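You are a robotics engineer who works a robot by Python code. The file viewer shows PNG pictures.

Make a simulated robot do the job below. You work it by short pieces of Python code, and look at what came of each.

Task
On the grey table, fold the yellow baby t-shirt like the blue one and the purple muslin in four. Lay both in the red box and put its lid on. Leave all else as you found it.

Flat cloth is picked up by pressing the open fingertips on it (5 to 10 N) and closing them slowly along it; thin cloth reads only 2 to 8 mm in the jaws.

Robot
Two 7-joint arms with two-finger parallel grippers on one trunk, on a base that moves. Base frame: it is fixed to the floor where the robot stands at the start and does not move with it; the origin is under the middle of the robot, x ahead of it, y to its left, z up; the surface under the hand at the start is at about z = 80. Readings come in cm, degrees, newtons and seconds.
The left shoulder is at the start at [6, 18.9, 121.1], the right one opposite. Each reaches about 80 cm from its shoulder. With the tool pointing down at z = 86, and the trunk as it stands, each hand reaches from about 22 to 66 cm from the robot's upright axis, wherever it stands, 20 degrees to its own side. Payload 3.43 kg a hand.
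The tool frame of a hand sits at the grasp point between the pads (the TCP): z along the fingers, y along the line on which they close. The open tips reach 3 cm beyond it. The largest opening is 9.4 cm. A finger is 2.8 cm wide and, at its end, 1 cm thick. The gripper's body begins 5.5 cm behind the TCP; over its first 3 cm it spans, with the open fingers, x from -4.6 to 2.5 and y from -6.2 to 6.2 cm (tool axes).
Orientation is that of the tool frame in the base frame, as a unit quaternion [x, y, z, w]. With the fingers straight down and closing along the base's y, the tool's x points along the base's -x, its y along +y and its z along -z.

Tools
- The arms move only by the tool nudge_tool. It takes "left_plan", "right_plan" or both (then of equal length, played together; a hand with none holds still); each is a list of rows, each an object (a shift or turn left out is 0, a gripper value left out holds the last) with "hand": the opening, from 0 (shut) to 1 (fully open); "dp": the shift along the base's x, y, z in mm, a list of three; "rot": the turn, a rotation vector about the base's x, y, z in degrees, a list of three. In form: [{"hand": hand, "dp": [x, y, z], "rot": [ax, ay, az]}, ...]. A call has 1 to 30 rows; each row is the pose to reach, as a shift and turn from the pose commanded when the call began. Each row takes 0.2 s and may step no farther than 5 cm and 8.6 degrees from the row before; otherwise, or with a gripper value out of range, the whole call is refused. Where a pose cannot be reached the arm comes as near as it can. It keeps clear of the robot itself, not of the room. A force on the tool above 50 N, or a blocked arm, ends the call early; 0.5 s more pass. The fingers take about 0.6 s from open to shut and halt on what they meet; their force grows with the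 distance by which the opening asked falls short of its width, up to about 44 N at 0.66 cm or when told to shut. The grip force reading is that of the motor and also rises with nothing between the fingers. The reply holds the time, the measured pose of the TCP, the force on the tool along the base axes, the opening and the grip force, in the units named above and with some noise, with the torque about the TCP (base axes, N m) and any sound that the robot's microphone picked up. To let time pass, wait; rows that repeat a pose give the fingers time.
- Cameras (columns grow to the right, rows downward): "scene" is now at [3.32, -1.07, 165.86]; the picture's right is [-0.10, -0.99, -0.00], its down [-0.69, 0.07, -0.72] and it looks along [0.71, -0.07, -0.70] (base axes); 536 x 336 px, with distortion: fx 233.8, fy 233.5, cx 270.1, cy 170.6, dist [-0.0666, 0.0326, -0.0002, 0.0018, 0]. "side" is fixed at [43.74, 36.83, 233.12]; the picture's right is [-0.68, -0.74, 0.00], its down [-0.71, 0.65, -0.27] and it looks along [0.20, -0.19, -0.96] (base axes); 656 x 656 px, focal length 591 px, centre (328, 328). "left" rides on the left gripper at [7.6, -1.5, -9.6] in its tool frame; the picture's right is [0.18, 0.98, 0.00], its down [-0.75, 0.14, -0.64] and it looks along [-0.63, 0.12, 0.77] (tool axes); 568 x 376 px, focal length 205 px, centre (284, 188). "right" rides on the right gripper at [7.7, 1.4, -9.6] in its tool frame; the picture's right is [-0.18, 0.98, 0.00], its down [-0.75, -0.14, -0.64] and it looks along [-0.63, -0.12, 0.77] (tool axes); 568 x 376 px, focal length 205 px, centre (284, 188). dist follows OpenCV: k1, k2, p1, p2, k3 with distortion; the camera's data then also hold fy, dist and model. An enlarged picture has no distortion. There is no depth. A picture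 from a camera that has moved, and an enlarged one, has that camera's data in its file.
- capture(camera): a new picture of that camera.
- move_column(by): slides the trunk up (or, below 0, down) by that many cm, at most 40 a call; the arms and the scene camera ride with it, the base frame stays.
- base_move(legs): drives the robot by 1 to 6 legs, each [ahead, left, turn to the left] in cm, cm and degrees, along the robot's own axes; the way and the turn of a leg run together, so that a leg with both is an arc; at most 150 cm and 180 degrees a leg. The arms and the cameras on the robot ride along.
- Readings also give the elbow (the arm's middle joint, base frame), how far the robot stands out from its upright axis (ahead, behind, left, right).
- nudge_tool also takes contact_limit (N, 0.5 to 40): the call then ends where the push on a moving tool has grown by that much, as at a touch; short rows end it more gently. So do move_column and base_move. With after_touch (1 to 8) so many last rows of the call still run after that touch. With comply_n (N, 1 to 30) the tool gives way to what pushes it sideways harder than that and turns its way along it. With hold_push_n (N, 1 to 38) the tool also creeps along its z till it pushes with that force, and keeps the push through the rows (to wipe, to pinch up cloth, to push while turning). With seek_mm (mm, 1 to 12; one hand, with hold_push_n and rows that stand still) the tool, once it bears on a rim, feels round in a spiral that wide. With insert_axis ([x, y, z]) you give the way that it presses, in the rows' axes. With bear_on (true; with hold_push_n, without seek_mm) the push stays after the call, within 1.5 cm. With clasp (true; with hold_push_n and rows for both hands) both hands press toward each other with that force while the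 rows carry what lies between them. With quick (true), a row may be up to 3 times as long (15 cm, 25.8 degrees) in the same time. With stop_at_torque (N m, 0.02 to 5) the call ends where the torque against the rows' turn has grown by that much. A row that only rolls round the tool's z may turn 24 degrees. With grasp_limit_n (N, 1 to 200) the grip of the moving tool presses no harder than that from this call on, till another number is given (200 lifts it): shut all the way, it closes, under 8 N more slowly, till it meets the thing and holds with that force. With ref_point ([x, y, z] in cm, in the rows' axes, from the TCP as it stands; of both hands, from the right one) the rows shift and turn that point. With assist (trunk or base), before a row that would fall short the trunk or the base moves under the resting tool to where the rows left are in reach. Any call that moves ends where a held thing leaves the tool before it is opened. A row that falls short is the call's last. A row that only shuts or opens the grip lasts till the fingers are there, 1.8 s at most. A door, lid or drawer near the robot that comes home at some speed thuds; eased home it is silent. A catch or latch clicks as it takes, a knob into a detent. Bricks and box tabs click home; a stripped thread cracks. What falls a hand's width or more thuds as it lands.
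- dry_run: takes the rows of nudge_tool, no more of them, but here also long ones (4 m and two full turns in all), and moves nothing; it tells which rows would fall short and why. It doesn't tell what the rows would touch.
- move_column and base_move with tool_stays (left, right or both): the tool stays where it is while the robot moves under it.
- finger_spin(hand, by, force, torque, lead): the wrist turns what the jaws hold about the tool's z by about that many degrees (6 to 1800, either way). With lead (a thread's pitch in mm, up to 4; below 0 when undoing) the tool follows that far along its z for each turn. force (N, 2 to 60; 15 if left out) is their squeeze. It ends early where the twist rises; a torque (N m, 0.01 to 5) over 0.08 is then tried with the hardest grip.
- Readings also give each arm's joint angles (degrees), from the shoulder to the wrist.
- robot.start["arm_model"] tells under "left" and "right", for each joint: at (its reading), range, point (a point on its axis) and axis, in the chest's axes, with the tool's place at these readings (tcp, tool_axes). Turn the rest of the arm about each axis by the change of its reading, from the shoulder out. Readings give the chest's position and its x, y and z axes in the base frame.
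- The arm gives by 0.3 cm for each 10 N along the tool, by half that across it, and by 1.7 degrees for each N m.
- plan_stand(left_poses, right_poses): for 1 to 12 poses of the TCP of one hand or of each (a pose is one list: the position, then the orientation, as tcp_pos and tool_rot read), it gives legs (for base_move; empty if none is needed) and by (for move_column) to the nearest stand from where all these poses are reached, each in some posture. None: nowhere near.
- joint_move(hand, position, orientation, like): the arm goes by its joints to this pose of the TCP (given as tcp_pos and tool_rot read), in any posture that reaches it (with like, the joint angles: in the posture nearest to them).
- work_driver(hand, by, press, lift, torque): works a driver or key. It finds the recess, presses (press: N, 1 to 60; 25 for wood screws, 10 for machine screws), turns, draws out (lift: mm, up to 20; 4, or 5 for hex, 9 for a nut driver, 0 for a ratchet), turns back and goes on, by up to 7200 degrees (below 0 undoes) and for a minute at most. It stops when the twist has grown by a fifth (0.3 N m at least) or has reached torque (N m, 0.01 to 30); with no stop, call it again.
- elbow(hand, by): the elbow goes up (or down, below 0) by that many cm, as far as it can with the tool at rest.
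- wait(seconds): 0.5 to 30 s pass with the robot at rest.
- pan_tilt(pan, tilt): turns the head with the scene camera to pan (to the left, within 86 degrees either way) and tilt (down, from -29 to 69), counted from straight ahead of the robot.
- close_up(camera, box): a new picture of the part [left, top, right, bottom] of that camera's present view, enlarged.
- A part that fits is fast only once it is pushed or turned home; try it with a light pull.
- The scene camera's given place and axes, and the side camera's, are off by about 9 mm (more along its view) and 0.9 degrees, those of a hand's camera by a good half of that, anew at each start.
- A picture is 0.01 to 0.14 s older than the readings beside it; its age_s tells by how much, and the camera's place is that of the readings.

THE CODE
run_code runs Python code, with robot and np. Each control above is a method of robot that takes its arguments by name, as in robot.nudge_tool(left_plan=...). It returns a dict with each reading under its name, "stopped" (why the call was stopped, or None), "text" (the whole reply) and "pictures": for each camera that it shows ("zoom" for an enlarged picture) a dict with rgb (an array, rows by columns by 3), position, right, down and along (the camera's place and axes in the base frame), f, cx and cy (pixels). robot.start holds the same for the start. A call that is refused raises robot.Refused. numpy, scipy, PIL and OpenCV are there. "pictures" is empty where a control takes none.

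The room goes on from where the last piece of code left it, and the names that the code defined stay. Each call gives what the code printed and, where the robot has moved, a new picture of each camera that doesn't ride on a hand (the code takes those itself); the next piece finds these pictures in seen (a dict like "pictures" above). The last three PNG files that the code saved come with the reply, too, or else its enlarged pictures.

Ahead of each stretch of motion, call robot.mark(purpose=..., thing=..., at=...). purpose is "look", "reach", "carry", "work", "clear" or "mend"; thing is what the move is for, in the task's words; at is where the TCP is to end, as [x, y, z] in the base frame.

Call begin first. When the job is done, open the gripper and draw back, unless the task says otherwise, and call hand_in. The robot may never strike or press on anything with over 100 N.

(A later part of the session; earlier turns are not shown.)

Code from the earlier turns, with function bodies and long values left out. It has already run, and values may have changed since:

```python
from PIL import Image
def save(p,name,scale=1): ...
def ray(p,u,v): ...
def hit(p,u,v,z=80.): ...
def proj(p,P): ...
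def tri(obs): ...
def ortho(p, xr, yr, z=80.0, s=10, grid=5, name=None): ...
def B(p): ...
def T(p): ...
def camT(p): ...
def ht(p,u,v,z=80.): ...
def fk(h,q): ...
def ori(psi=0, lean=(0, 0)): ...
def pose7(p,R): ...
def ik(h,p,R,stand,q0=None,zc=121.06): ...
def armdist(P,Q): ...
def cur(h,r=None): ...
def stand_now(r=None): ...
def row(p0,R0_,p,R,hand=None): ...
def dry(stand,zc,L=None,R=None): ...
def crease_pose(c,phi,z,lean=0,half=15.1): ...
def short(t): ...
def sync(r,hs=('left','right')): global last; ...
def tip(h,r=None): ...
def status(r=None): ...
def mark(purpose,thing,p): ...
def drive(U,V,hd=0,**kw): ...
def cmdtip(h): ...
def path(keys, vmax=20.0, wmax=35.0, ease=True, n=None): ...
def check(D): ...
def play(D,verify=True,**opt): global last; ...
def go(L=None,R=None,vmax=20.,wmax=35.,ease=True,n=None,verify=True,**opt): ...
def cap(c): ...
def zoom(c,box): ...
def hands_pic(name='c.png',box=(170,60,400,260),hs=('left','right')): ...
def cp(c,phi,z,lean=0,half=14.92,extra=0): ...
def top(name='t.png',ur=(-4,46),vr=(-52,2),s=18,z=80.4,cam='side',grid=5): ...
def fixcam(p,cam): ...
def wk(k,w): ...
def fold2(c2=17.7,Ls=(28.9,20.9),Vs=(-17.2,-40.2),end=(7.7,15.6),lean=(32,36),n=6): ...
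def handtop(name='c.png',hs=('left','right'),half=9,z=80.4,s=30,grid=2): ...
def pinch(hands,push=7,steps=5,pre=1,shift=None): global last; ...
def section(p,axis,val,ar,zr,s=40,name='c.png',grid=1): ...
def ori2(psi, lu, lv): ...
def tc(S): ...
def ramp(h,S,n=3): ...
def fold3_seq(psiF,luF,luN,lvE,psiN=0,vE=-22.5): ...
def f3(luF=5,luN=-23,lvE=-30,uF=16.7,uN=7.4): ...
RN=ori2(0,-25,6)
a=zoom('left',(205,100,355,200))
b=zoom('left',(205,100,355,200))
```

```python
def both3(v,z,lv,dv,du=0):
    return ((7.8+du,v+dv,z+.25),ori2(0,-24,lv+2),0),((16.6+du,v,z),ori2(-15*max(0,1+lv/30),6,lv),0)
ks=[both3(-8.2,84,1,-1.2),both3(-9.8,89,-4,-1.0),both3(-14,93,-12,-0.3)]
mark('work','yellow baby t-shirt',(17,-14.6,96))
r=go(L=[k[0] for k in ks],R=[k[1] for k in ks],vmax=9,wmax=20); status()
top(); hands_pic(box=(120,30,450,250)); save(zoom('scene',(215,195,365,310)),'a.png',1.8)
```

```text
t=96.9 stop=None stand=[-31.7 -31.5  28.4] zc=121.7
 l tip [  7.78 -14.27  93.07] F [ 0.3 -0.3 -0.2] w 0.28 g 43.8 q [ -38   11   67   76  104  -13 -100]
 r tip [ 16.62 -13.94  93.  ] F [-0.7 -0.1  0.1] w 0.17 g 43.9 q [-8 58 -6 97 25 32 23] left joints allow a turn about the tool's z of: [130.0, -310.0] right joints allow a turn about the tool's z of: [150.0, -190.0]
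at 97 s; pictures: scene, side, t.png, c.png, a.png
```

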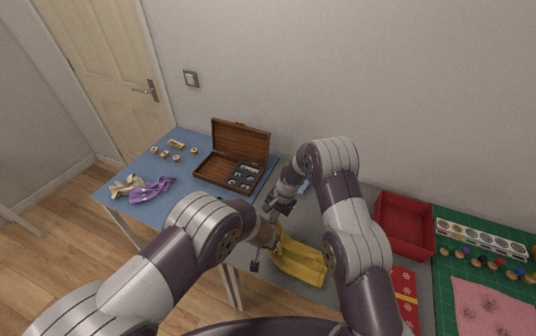

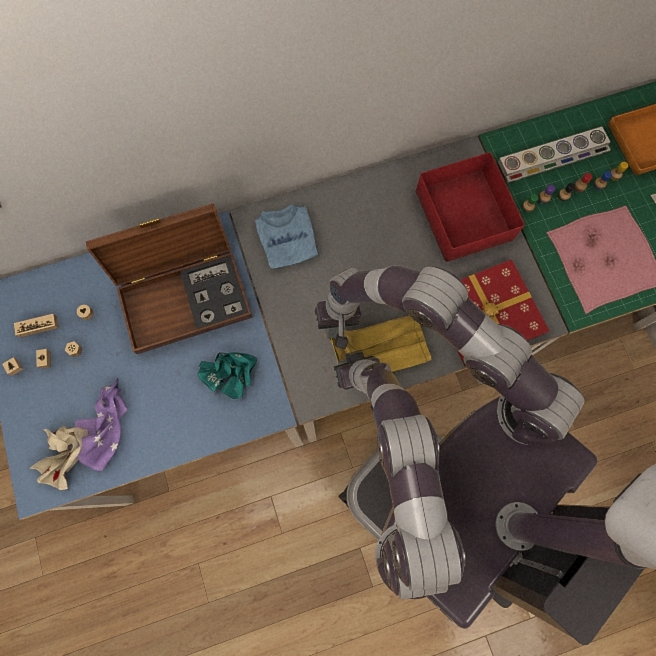

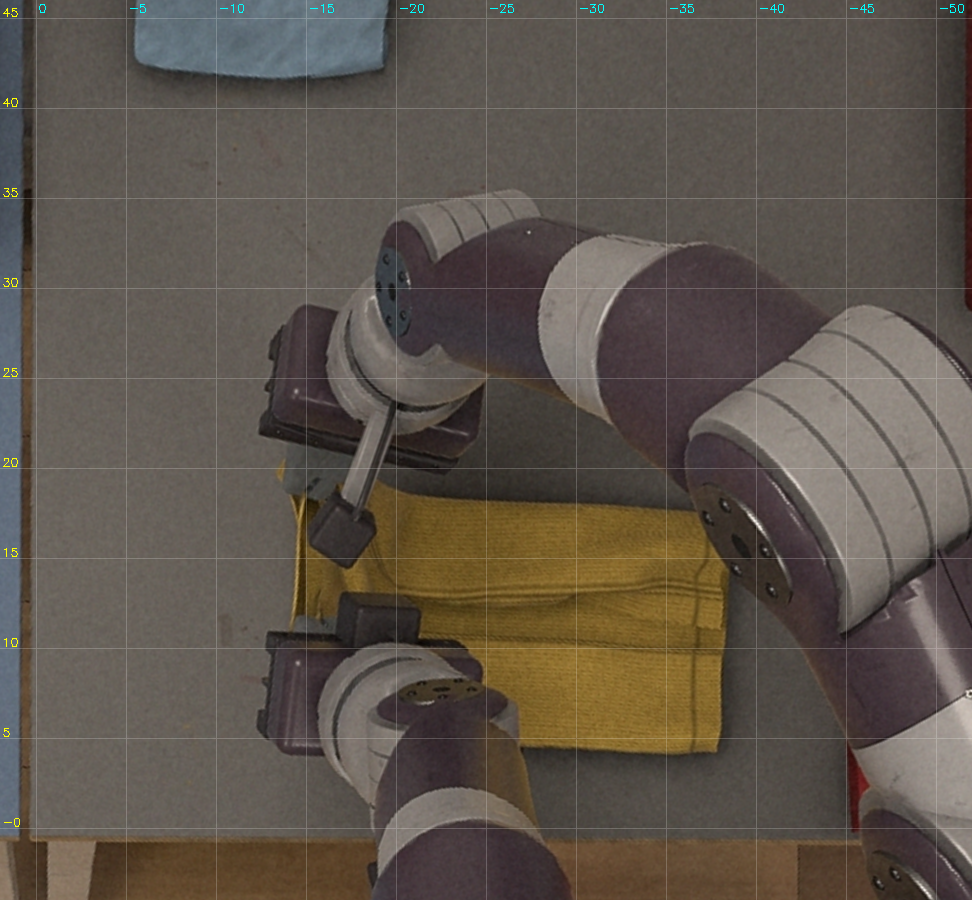

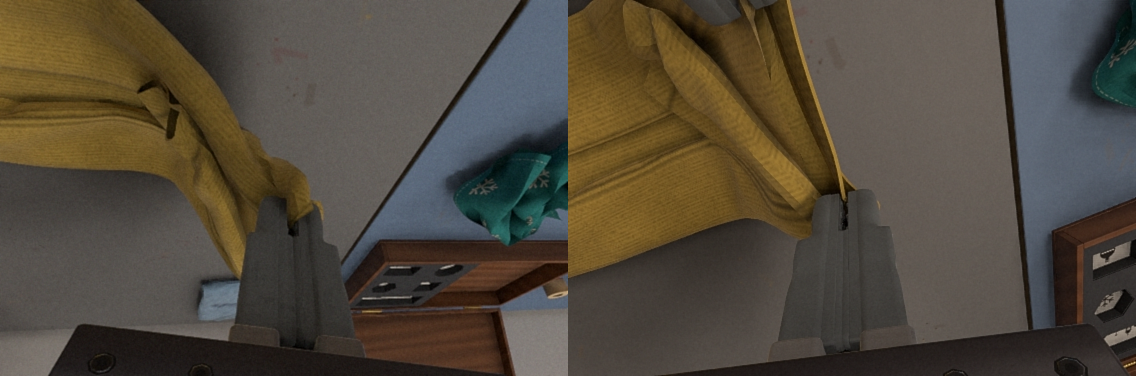

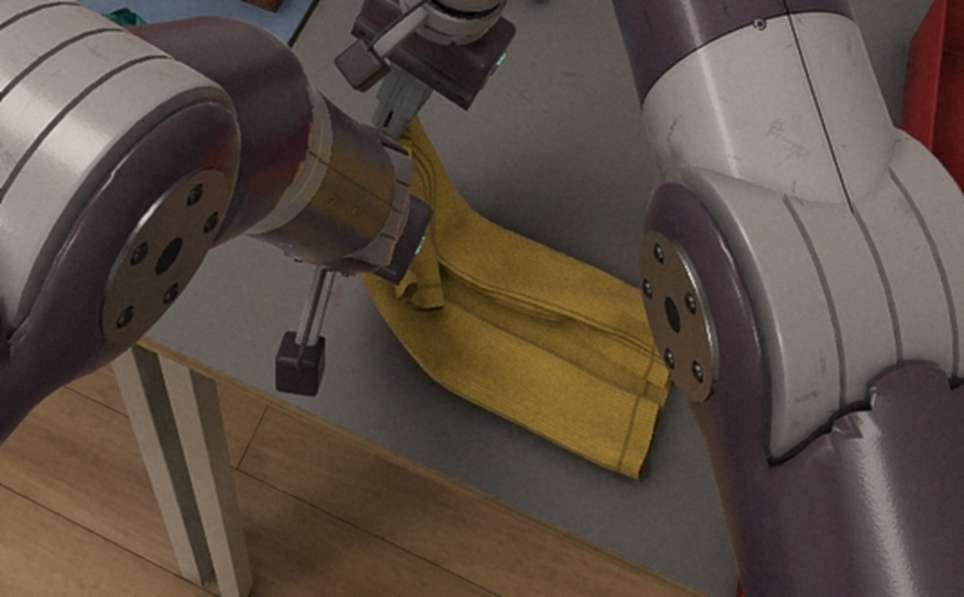

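```python
mark('work','yellow baby t-shirt',(16.3,-38.4,85.6))
r=drive(-32.1,-44.3,28.4); status()
ks=[both3(-32,89.2,-21,1.0,-0.6),both3(-35,85.8,-27,1.5,-0.7),both3(-36.8,83.2,-30,1.6,-0.8)]
r=go(L=[k[0] for k in ks],R=[k[1] for k in ks],vmax=8,wmax=20); status()
top(); hands_pic(box=(120,30,450,250)); save(zoom('scene',(195,185,330,290)),'a.png',1.8)
```

```text
t=98.6 stop=None stand=[-32.1 -45.   28.3] zc=121.7
 l tip [  7.41 -27.24  93.09] F [ 0.6 -0.5 -0.2] w 0.28 g 43.9 q [ -38   11   68   76  104  -13 -100]
 r tip [ 16.17 -26.98  93.03] F [-0.3 -0.1  0.2] w 0.17 g 44.0 q [-8 58 -6 97 26 32 22]
t=102.5 stop=None stand=[-32.1 -45.   28.3] zc=121.7
 l tip [  7.01 -35.06  83.38] F [ 0.8 -0.4  0.5] w 0.28 g 44.1 q [-59  42  62  54 108 -37 -90]
 r tip [ 15.78 -36.7   83.19] F [-0.6 -0.1  0.4] w 0.17 g 43.8 q [ 12  61  14  96  81  30 -64] left joints allow a turn about the tool's z of: [100.0, -280.0] right joints allow a turn about the tool's z of: [240.0, -150.0]
at 103 s; pictures: scene, side, t.png, c.png, a.png
```

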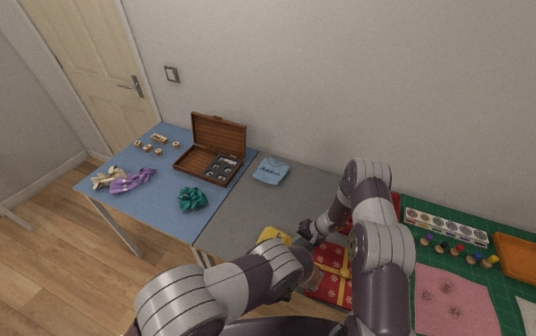

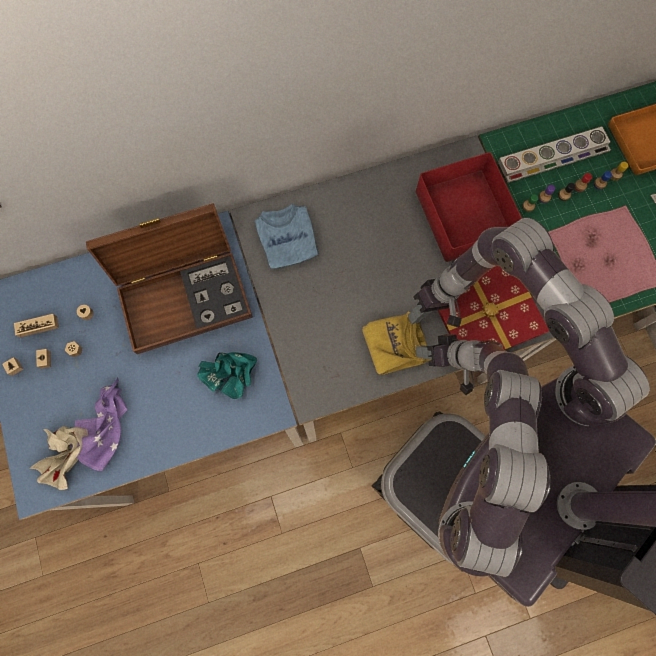

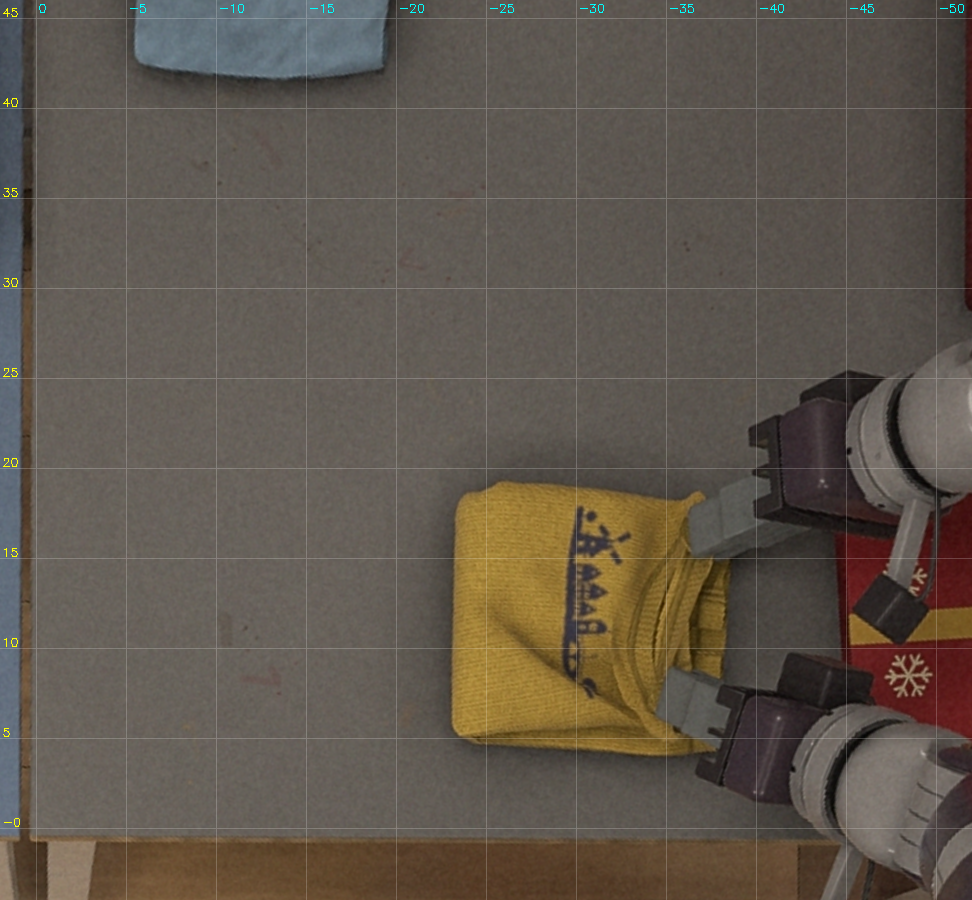

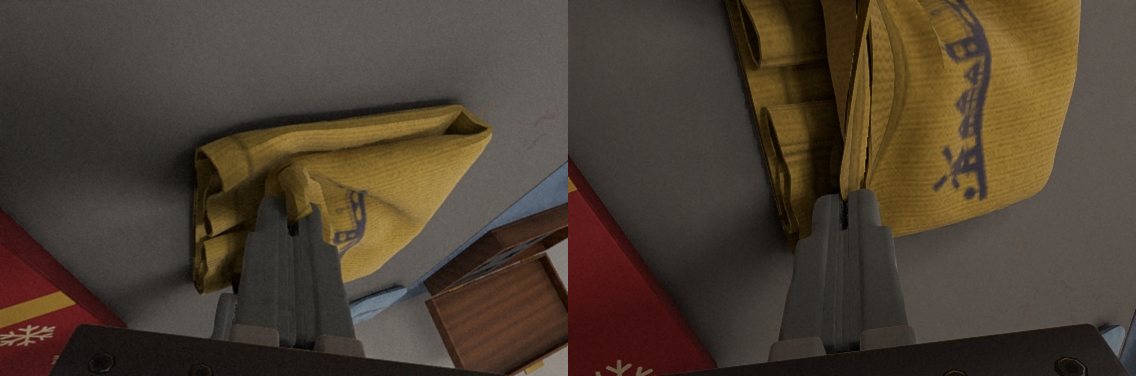

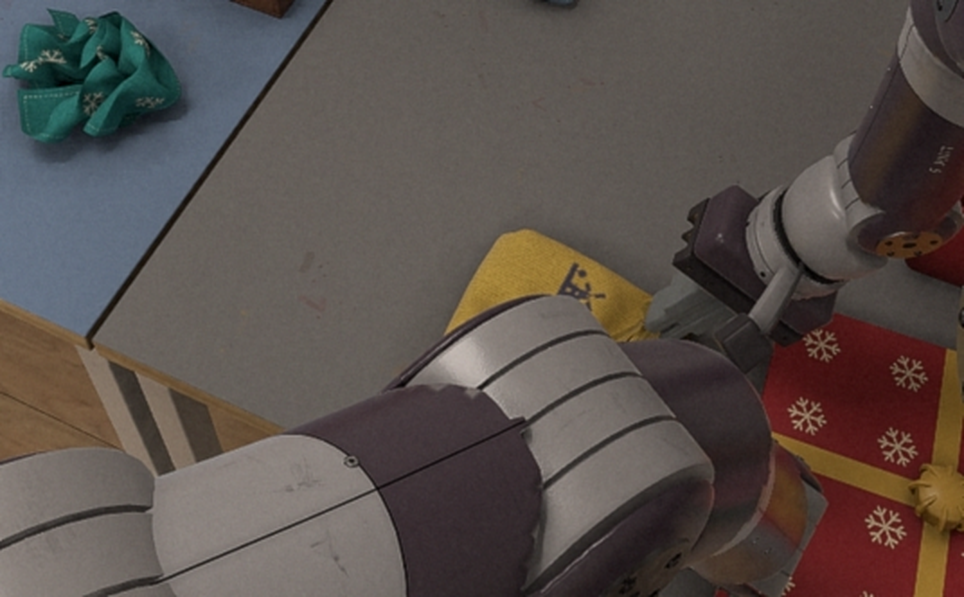

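```python
RN=ori2(0,-24,-28); RF=ori2(0,6,-30)
mark('work','yellow baby t-shirt',(16.2,-38.4,85.8))
r=go(L=[((6.2,-35.7,83.3),RN,0)],R=[((15.8,-36.9,83.1),RF,0)],n=3)
mark('clear','yellow baby t-shirt',(19,-42,96))
r=go(L=[((6.2,-36.1,83.6),RN,2.2)],R=[((15.8,-37.2,83.4),RF,2.2)],n=3,ease=False,verify=False)
r=go(L=[((6.0,-38.3,83.7),RN,2.2),((5.6,-40,84.8),ori2(0,-24,-24),2.2),((2,-37,92),ori2(0,-18,-10),2.6)],
     R=[((15.9,-39.3,83.5),RF,2.2),((16.2,-41,84.8),ori2(0,6,-26),2.2),((19,-41,93),ori2(0,3,-10),2.6)],vmax=8,wmax=22); status()
top(ur=(-4,30),vr=(-50,-14),s=28); hands_pic(box=(120,0,450,220))
```

```text
t=107.4 stop=None stand=[-32.1 -45.   28.3] zc=121.4
 l tip [  1.92 -36.85  91.95] F [-0.  -0.4 -0.1] w 2.48 g 0.1 q [ -55   14   61   81  122  -20 -100]
 r tip [ 19.02 -40.91  92.97] F [-0.3 -0.1  0. ] w 2.48 g 0.0 q [  9  50  -2 108  25  26  -3] left joints allow a turn about the tool's z of: [110.0, -290.0] right joints allow a turn about the tool's z of: [170.0, -170.0]
at 107 s; pictures: scene, side, t.png, c.png
```

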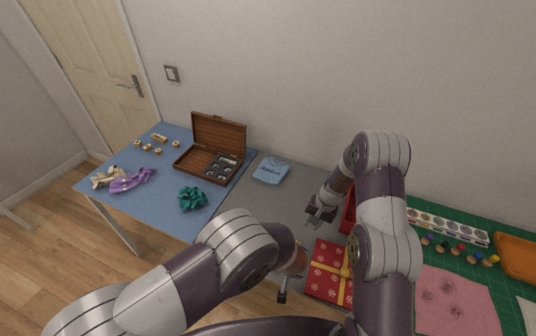

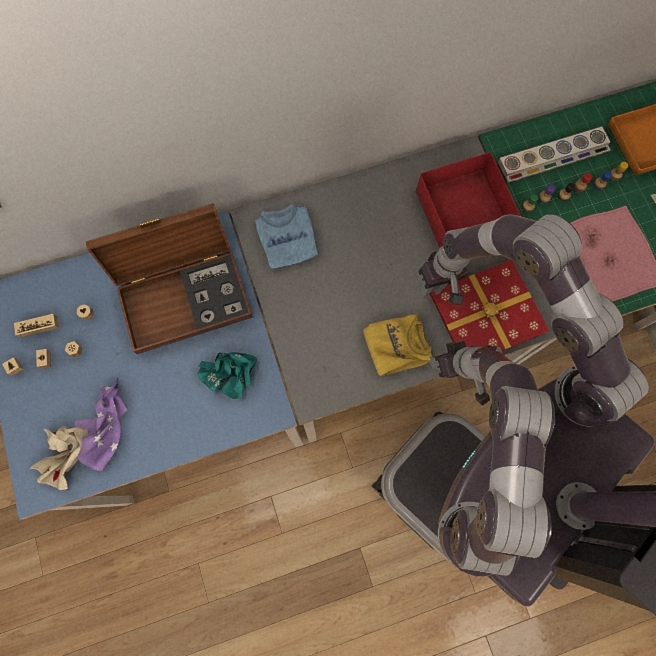

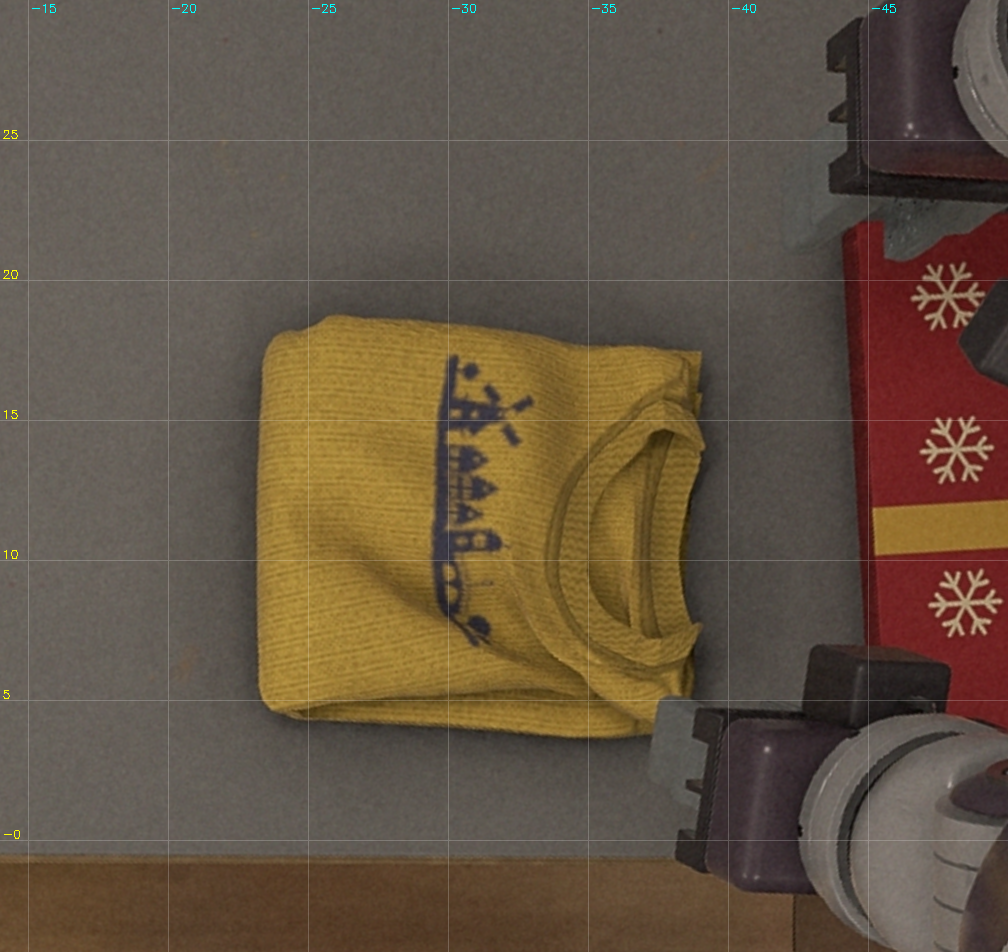

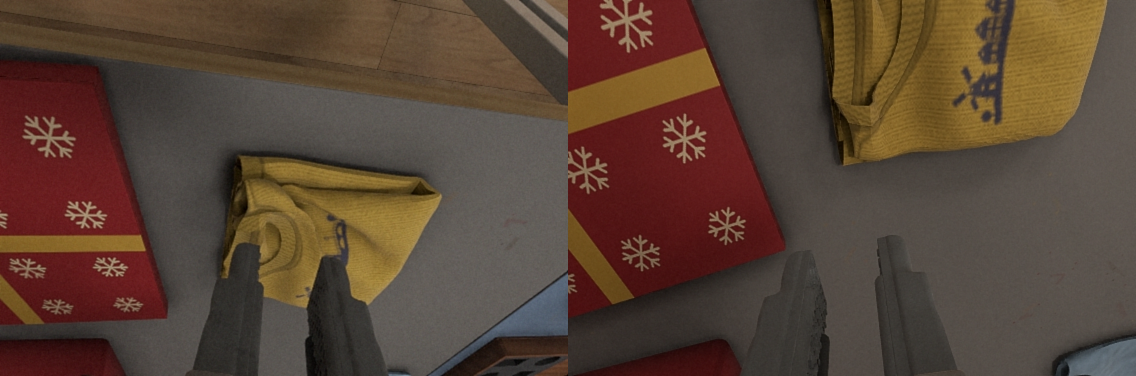

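```python
PS=top('t.png',ur=(0,32),vr=(38,72),s=30,z=81.5)
PZ=zoom('side',(62,372,140,450)); save(PZ,'a.png',1.5)
SZ=zoom('scene',(88,158,160,200)); save(SZ,'b.png',2)
```

```text
at 107 s; pictures: t.png, a.png, b.png
```

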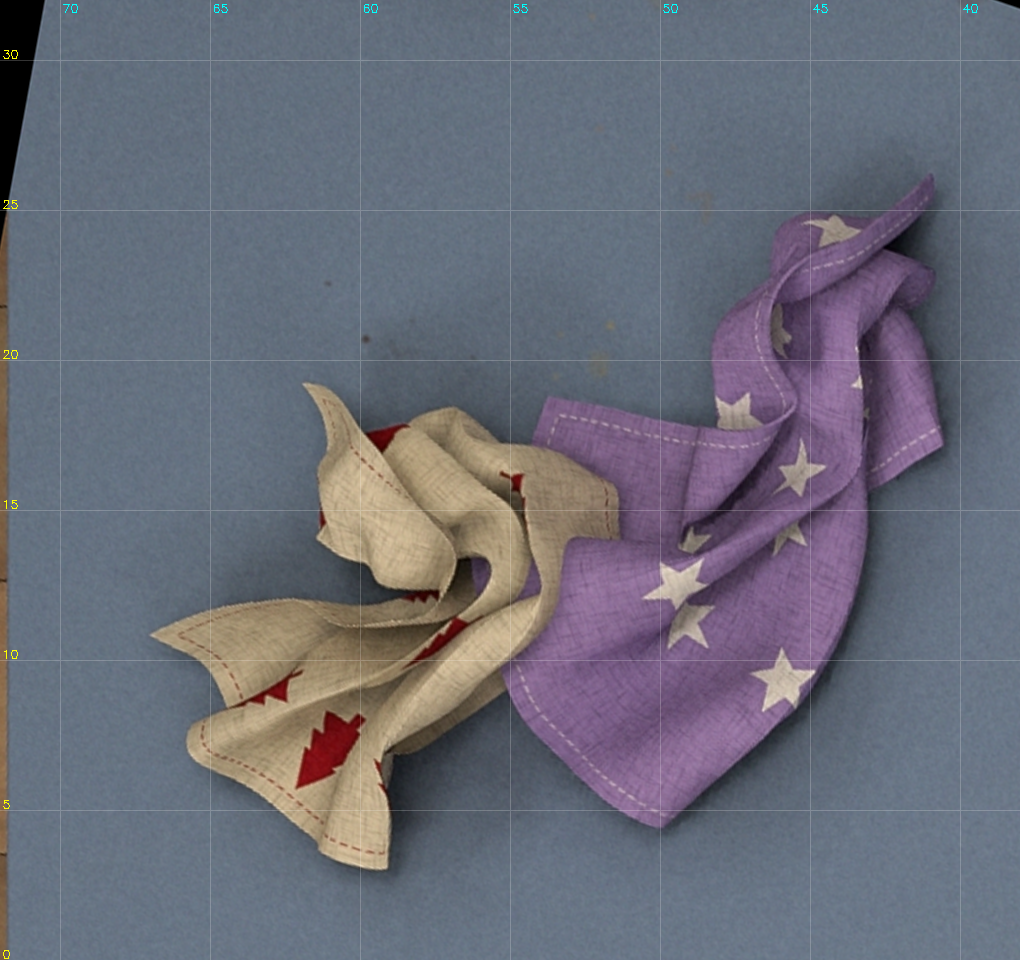

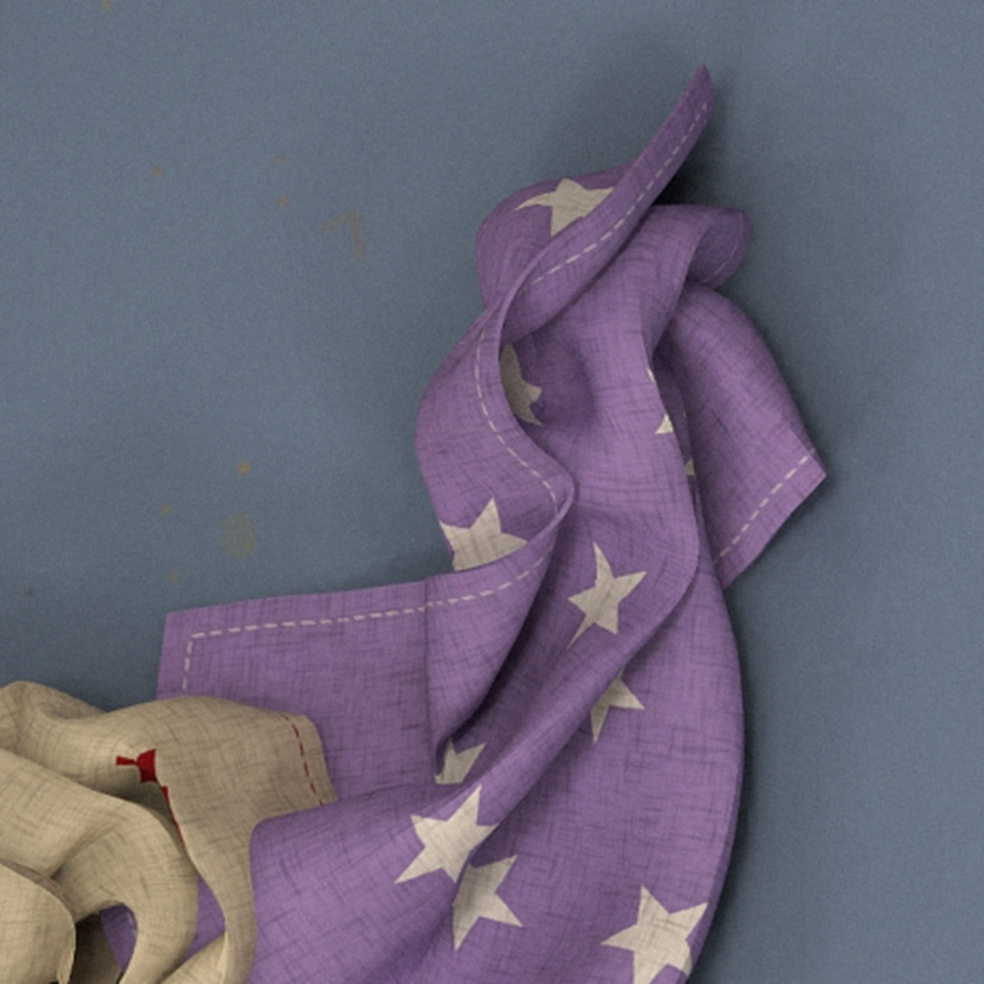

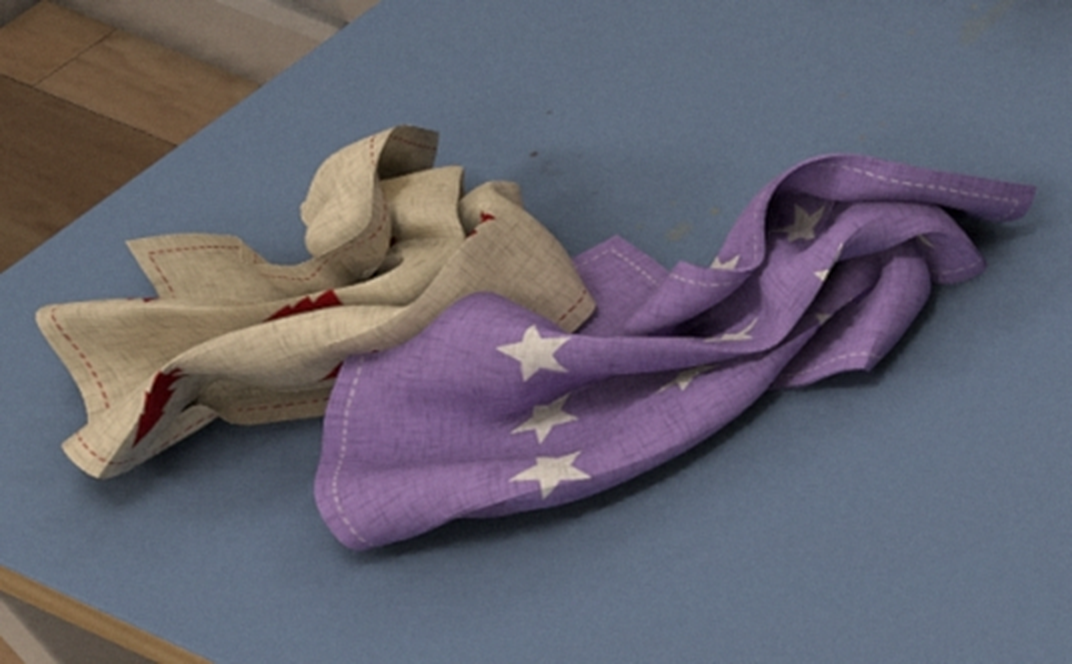

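```python
# calibrate the scene camera against the side camera on table-level points, then triangulate
pz=fixcam(PZ,'side'); sz=camT(SZ)
prs={'A':((168,613),(616,235)),'bend1':((428,579),(669,272)),'bend2':((575,492),(765,262)),'top':((500,305),(810,157)),'D':((705,65),(1036,185)),'C':((826,474),(868,371)),'star':((598,600),(737,335)),'star2':((655,940),(549,472))}
for k,(a,b) in prs.items():
    X,res=tri([(pz,a[0]/1.5,a[1]/1.5),(sz,b[0]/2,b[1]/2)]); print(k,X.round(1),res)
```

```text
A [18.3 51.6 86.5] [0.81 0.81]
bend1 [16.6 46.1 88.5] [0.61 0.61]
bend2 [17.4 42.7 89.3] [0.91 0.91]
top [20.6 42.6 91.4] [0.74 0.74]
D [25.1 38.9 87.4] [0.79 0.79]
C [16.7 38.9 86.3] [0.75 0.75]
star [15.7 43.4 87.1] [0.91 0.91]
star2 [ 8.8 43.9 87.5] [0.72 0.72]
at 107 s; pictures: none, as the robot has not moved
```

```python
mark('reach','purple muslin',(18,17,96))
r=drive(-29,38,0); status()
PS=top('t.png',ur=(0,32),vr=(36,72),s=28,z=81.5)
SZ2=zoom('scene',(150,195,260,275)); save(SZ2,'b.png',2)
```

```text
t=112.1 stop=None stand=[-29.4  39.2   0.1] zc=121.4
 l tip [ 4.59 29.94 91.94] F [ 0.1 -0.2  0.2] w 2.48 g 0.1 q [ -56   14   61   81  122  -20 -100]
 r tip [17.78 18.36 92.97] F [-0.1 -0.3 -0.2] w 2.48 g 0.0 q [  9  50  -2 108  25  26  -3]
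at 112 s; pictures: scene, side, t.png, b.png
```

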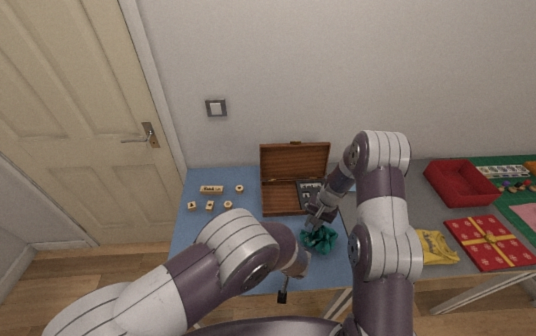

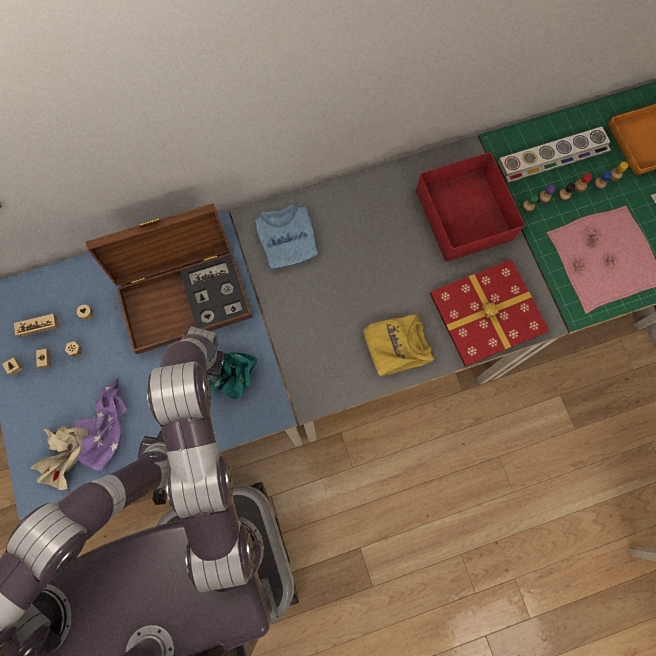

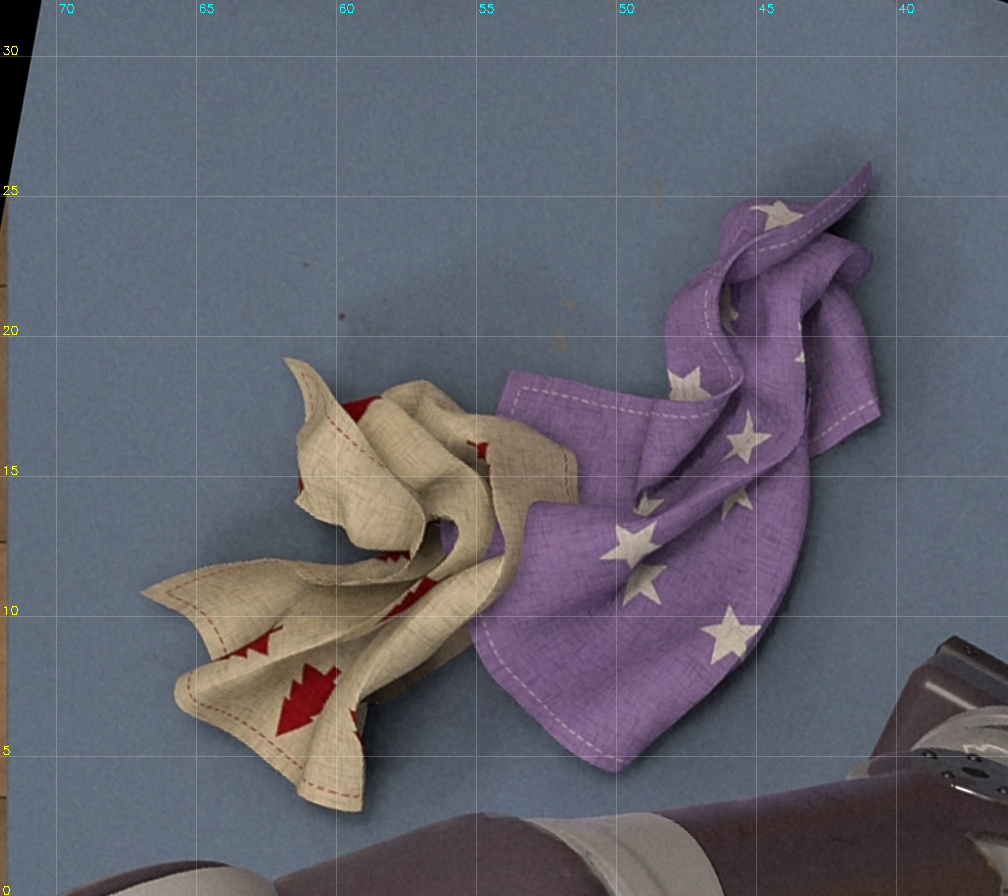

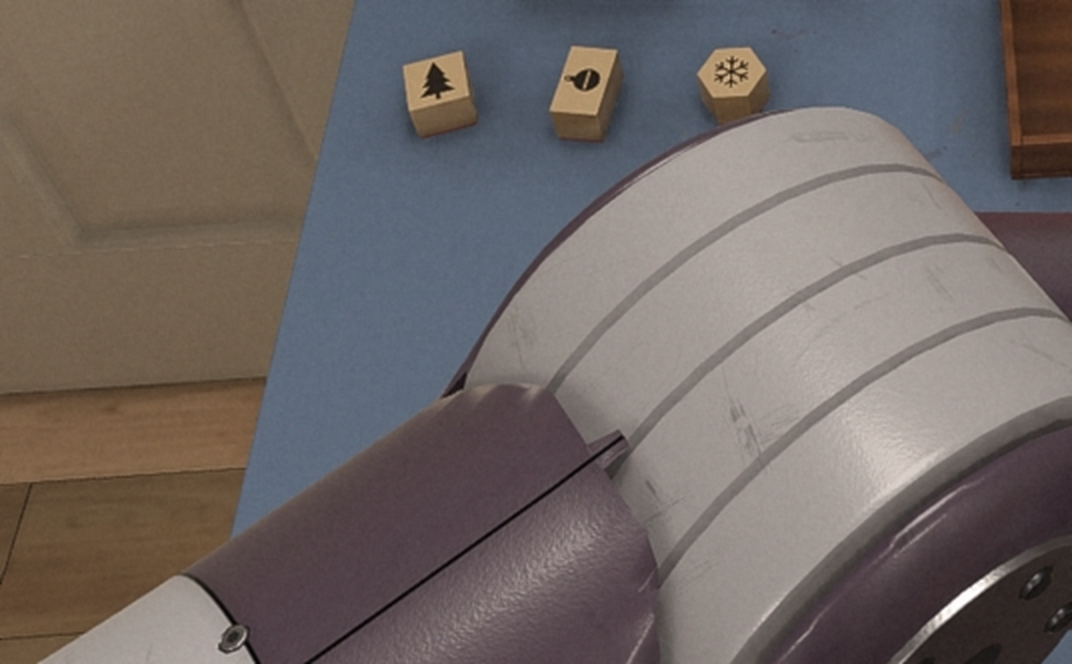

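```python
LA=[((7,42,94),ori(-20,(0,-3)),1.5),((9,55,92),ori(-60,(2,0)),1.0),((9,60.5,88),ori(-90,(2,0)),1.0)]
RA=[((21,26,93),ori(45),3),((24,35,91),ori(95),3),((25.5,40.5,87.5),ori(130),3)]
D=path({'left':LA,'right':RA},vmax=18,wmax=40); t=check(D); print(len(D['left']),t)
if 'every row' in t:
    mark('reach','purple muslin',(25.5,40.5,90.5))
    r=play(D,verify=False); status()
    RP=cap('right'); LP=cap('left'); save(RP,'r.png',2); save(LP,'l.png',2)
```

```text
22 left hand would fall short: row 10, 11, 12, 13, 14, 15, 16, 17, 18, 19, 20, 21, 22 (row 10: joint 5 at its end (1 is at the shoulder); short by 1.4 cm and 2.0 degrees; another posture of the arm reaches the last pose; with assist the robot looks for a place from which the rows are in reach)
at 112 s; pictures: scene, side
```

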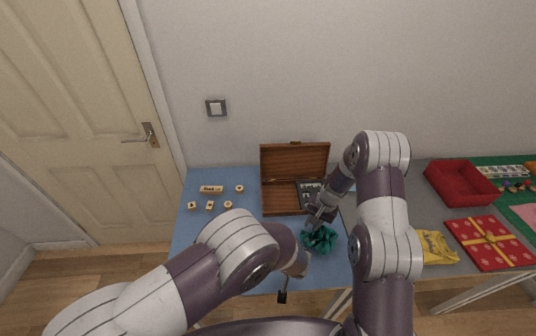

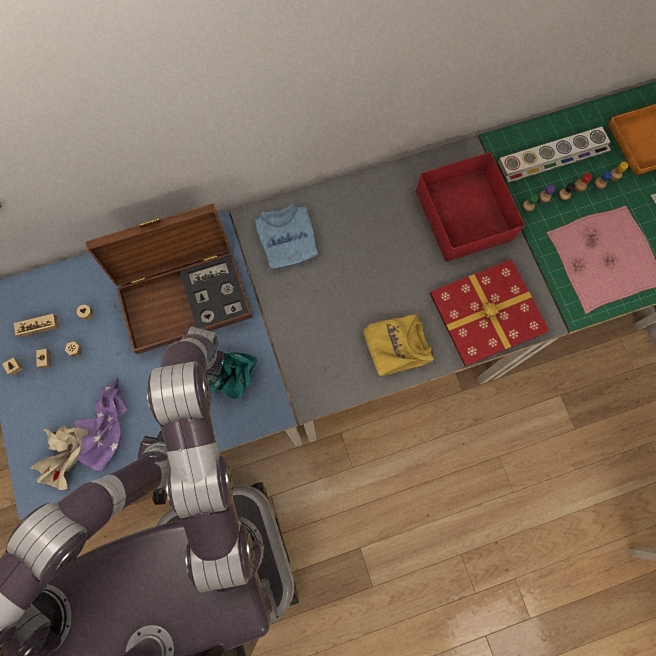

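```python
for LA in ([((7,44,93),ori(-15,(-28,6)),1.5),((9,57,92),ori(-45,(-26,0)),1.0),((9,60.5,88),ori(-90,(0,0)),1.0)],
           [((7,44,93),ori(-15,(-25,0)),1.5),((9,58,92),ori(-45,(-22,-2)),1.0),((9,60.5,88),ori(-90,(0,0)),1.0)],
           [((8,46,93),ori(-15,(-30,0)),1.5),((10,60,92),ori(-45,(-28,-2)),1.0),((9,60.5,88),ori(-90,(0,0)),1.0)]):
    D=path({'left':LA,'right':RA},vmax=18,wmax=40); t=check(D); print(len(D['left']),t)
    if 'every row' in t:
        mark('reach','purple muslin',(25.5,40.5,90.5))
        r=play(D,verify=False); status()
        RP=cap('right'); LP=cap('left'); save(RP,'r.png',2); save(LP,'l.png',2); break
```

```text
24 left hand would fall short: row 24 (row 24: the arm can't take that pose from this posture; short by 0.4 cm and 4.0 degrees; another posture of the arm reaches the last pose; with assist the robot looks for a place from which the rows are in reach)
24 every row is in reach
t=117.7 stop=None stand=[-29.4  39.2   0.1] zc=121.3
 l tip [ 9.08 60.53 88.02] F [-0.1 -0.1  0. ] w 0.94 g 0.0 q [  4  11  71  77   0  21 -94]
 r tip [25.52 40.62 87.55] F [-0.5  0.1 -0.2] w 3.08 g 0.0 q [ -22   75   -7   69    0   44 -107] left joints allow a turn about the tool's z of: [70.0, -260.0] right joints allow a turn about the tool's z of: [280.0, -60.0]
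at 118 s; pictures: scene, side, r.png, l.png
```

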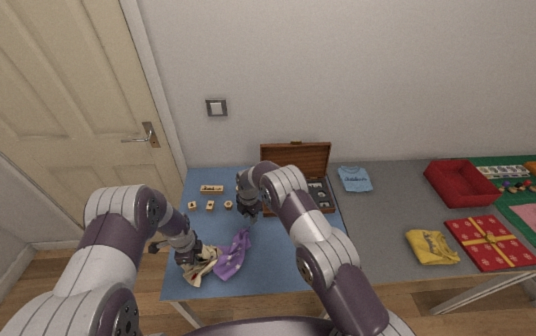

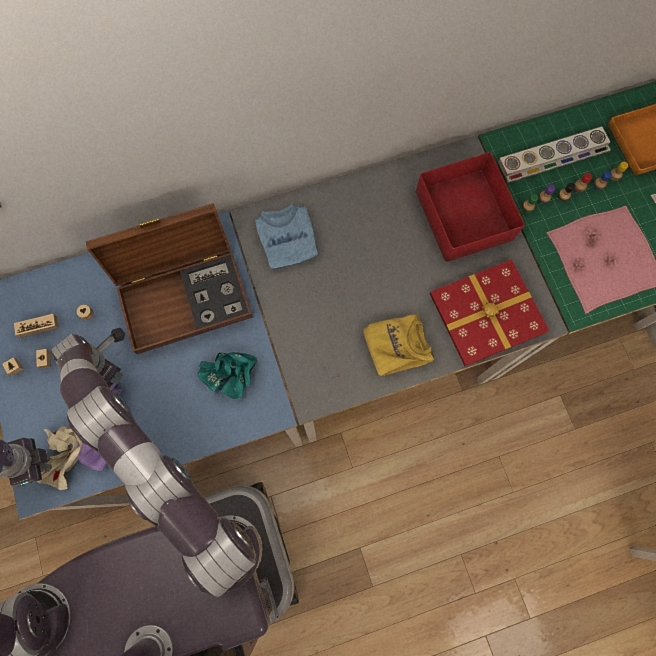

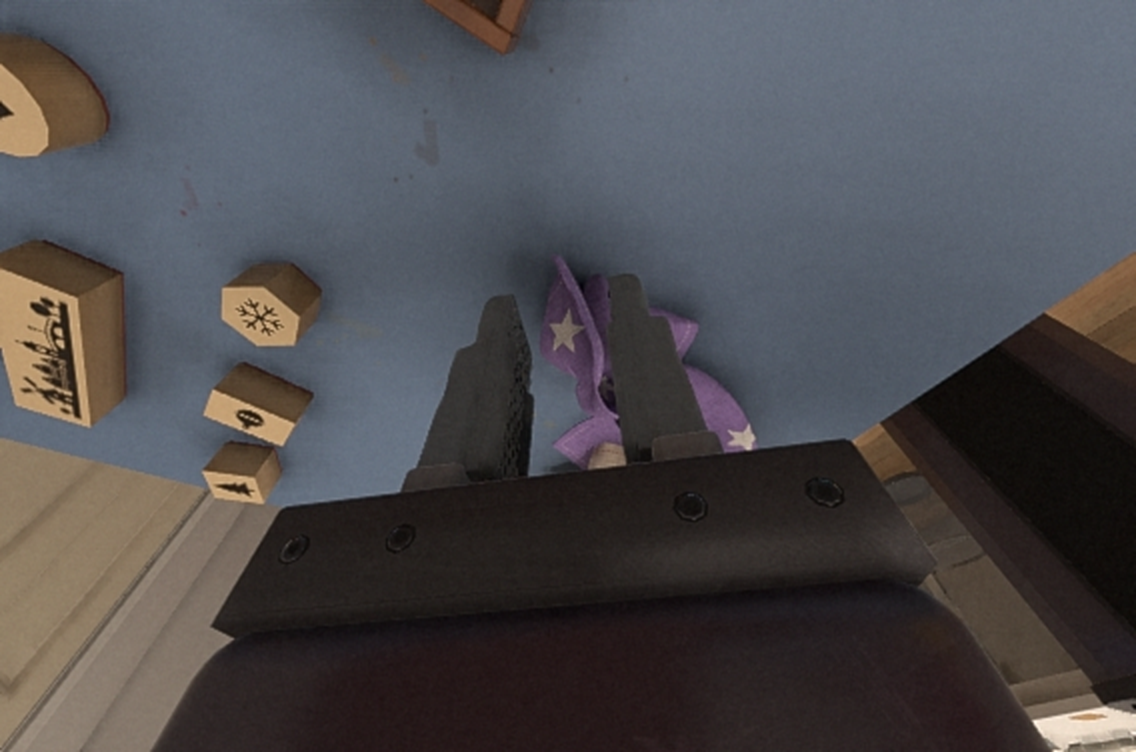

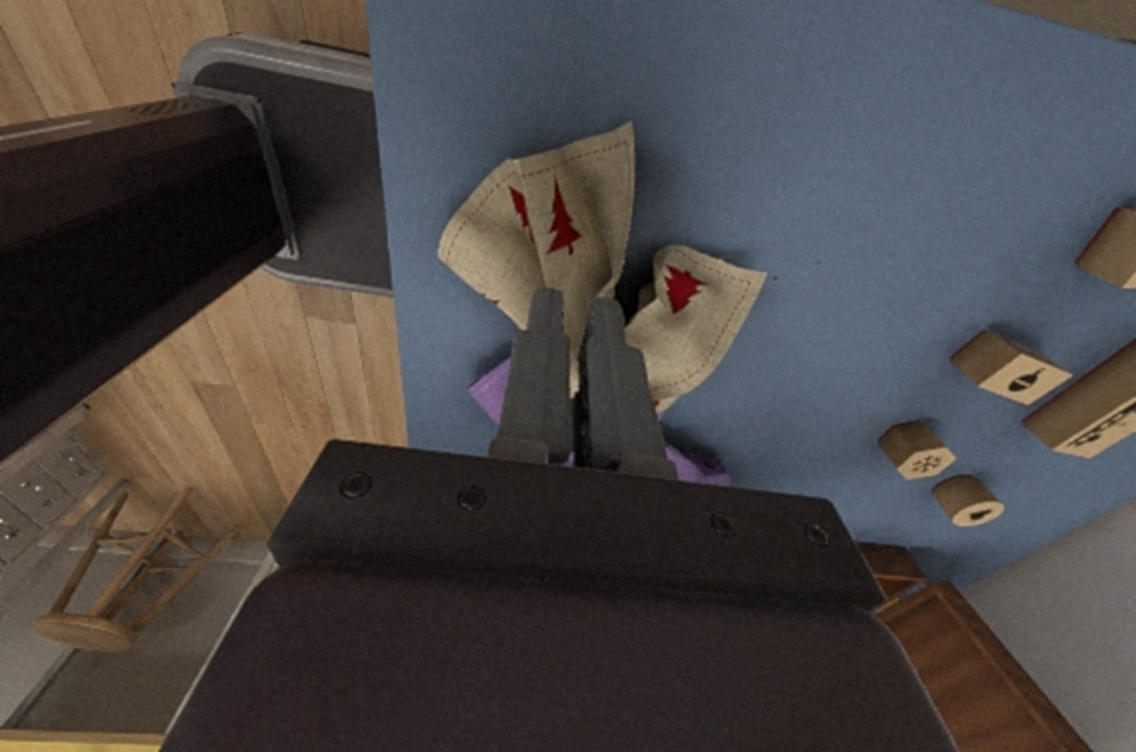

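```python
RZ=zoom('right',(245,115,365,245)); save(RZ,'a.png',1.8); print(RZ['rgb'].shape)
for k,(a,b) in {'D':((705,65),(559,255)),'A':((168,613),(553,443)),'C':((826,474),(699,323))}.items():
    X,res=tri([(pz,a[0]/1.5,a[1]/1.5),(camT(RP),b[0]/2,b[1]/2)]); print(k,X.round(2),res, hit(camT(RP),b[0]/2,b[1]/2,80.2).round(1),hit(pz,a[0]/1.5,a[1]/1.5,80.2).round(1))
print(hit(camT(LP),633/2,122/2,80.3),hit(camT(LP),438/2,255/2,80.3))
SZ3=zoom('scene',(205,205,275,285)); save(SZ3,'b.png',1.8)
```

```text
(376, 568, 3)
D [25.94 40.72 82.35] [0.05 0.05] [25.5 41.6 80.2] [26.6 41.3 80.2]
A [19.07 54.14 80.53] [0.09 0.09] [18.9 54.6 80.2] [19.1 54.2 80.2]
C [17.26 40.7  81.3 ] [0.1 0.1] [16.5 41.2 80.2] [17.5 40.9 80.2]
[10.92161501 65.85084701 80.3       ] [ 2.65340587 58.25069824 80.3       ]
at 118 s; pictures: a.png, b.png
```

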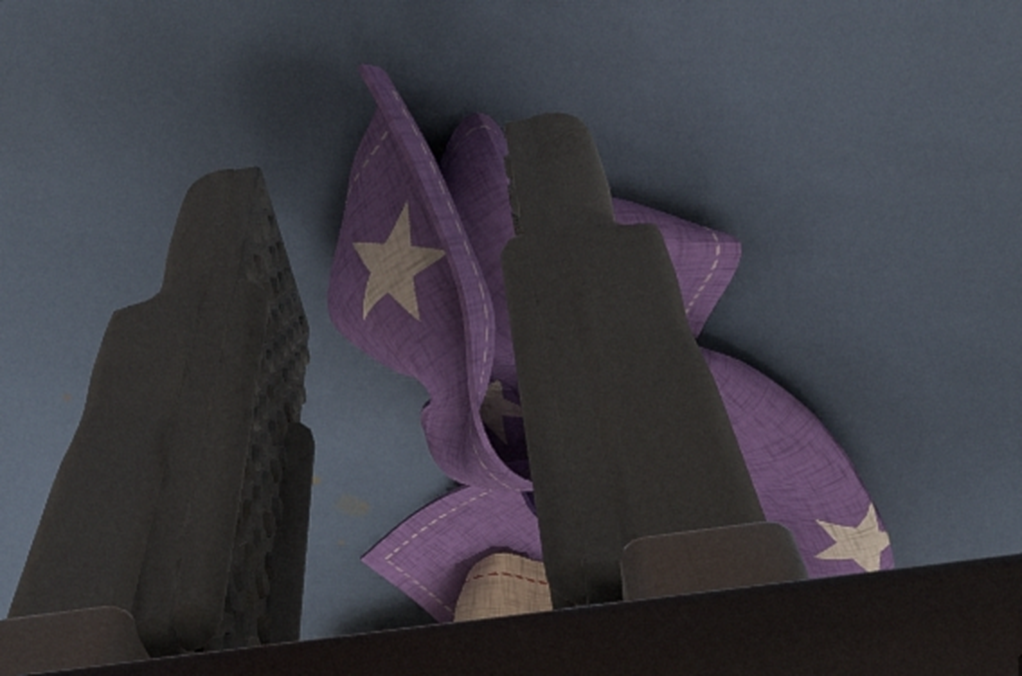

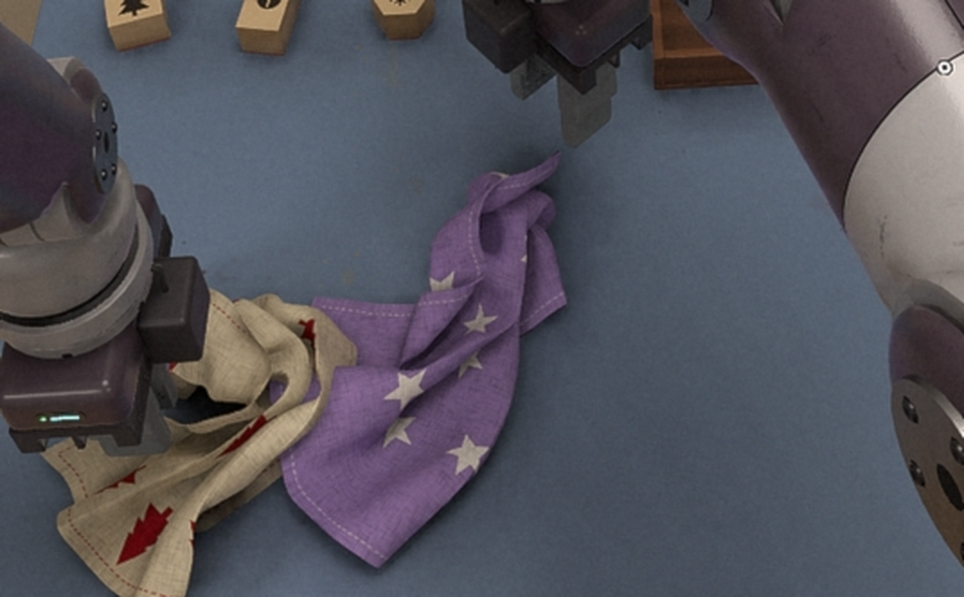

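```python
mark('reach','purple muslin',(25.3,41.7,84.4))
r=go(L=[((9,59.8,85),ori(-90),1.0),((9,59.6,82.2),ori(-90),1.0)],R=[((25.4,41.6,85),ori(130),2.4),((25.3,41.7,81.4),ori(130),2.4)],vmax=7)
r=go(L=[((9,59.6,80.1),ori(-90),1.0)],vmax=2.5,ease=False,contact_limit=3,verify=False); status()
save(zoom('right',(225,100,345,200)),'a.png',1.6); save(zoom('scene',(195,205,275,285)),'b.png',1.8)
```

```text
t=120.9 stop=None stand=[-29.4  39.2   0.1] zc=121.3
 l tip [ 9.02 59.68 80.09] F [-0.   0.1  0.1] w 0.94 g 0.1 q [  2  28  72  66   0  14 -93]
 r tip [25.33 41.77 81.42] F [-0.5  0.2  0. ] w 2.45 g 0.0 q [ -24   84   -6   60    0   42 -106] left joints allow a turn about the tool's z of: [80.0, -260.0]
at 121 s; pictures: scene, side, a.png, b.png
```

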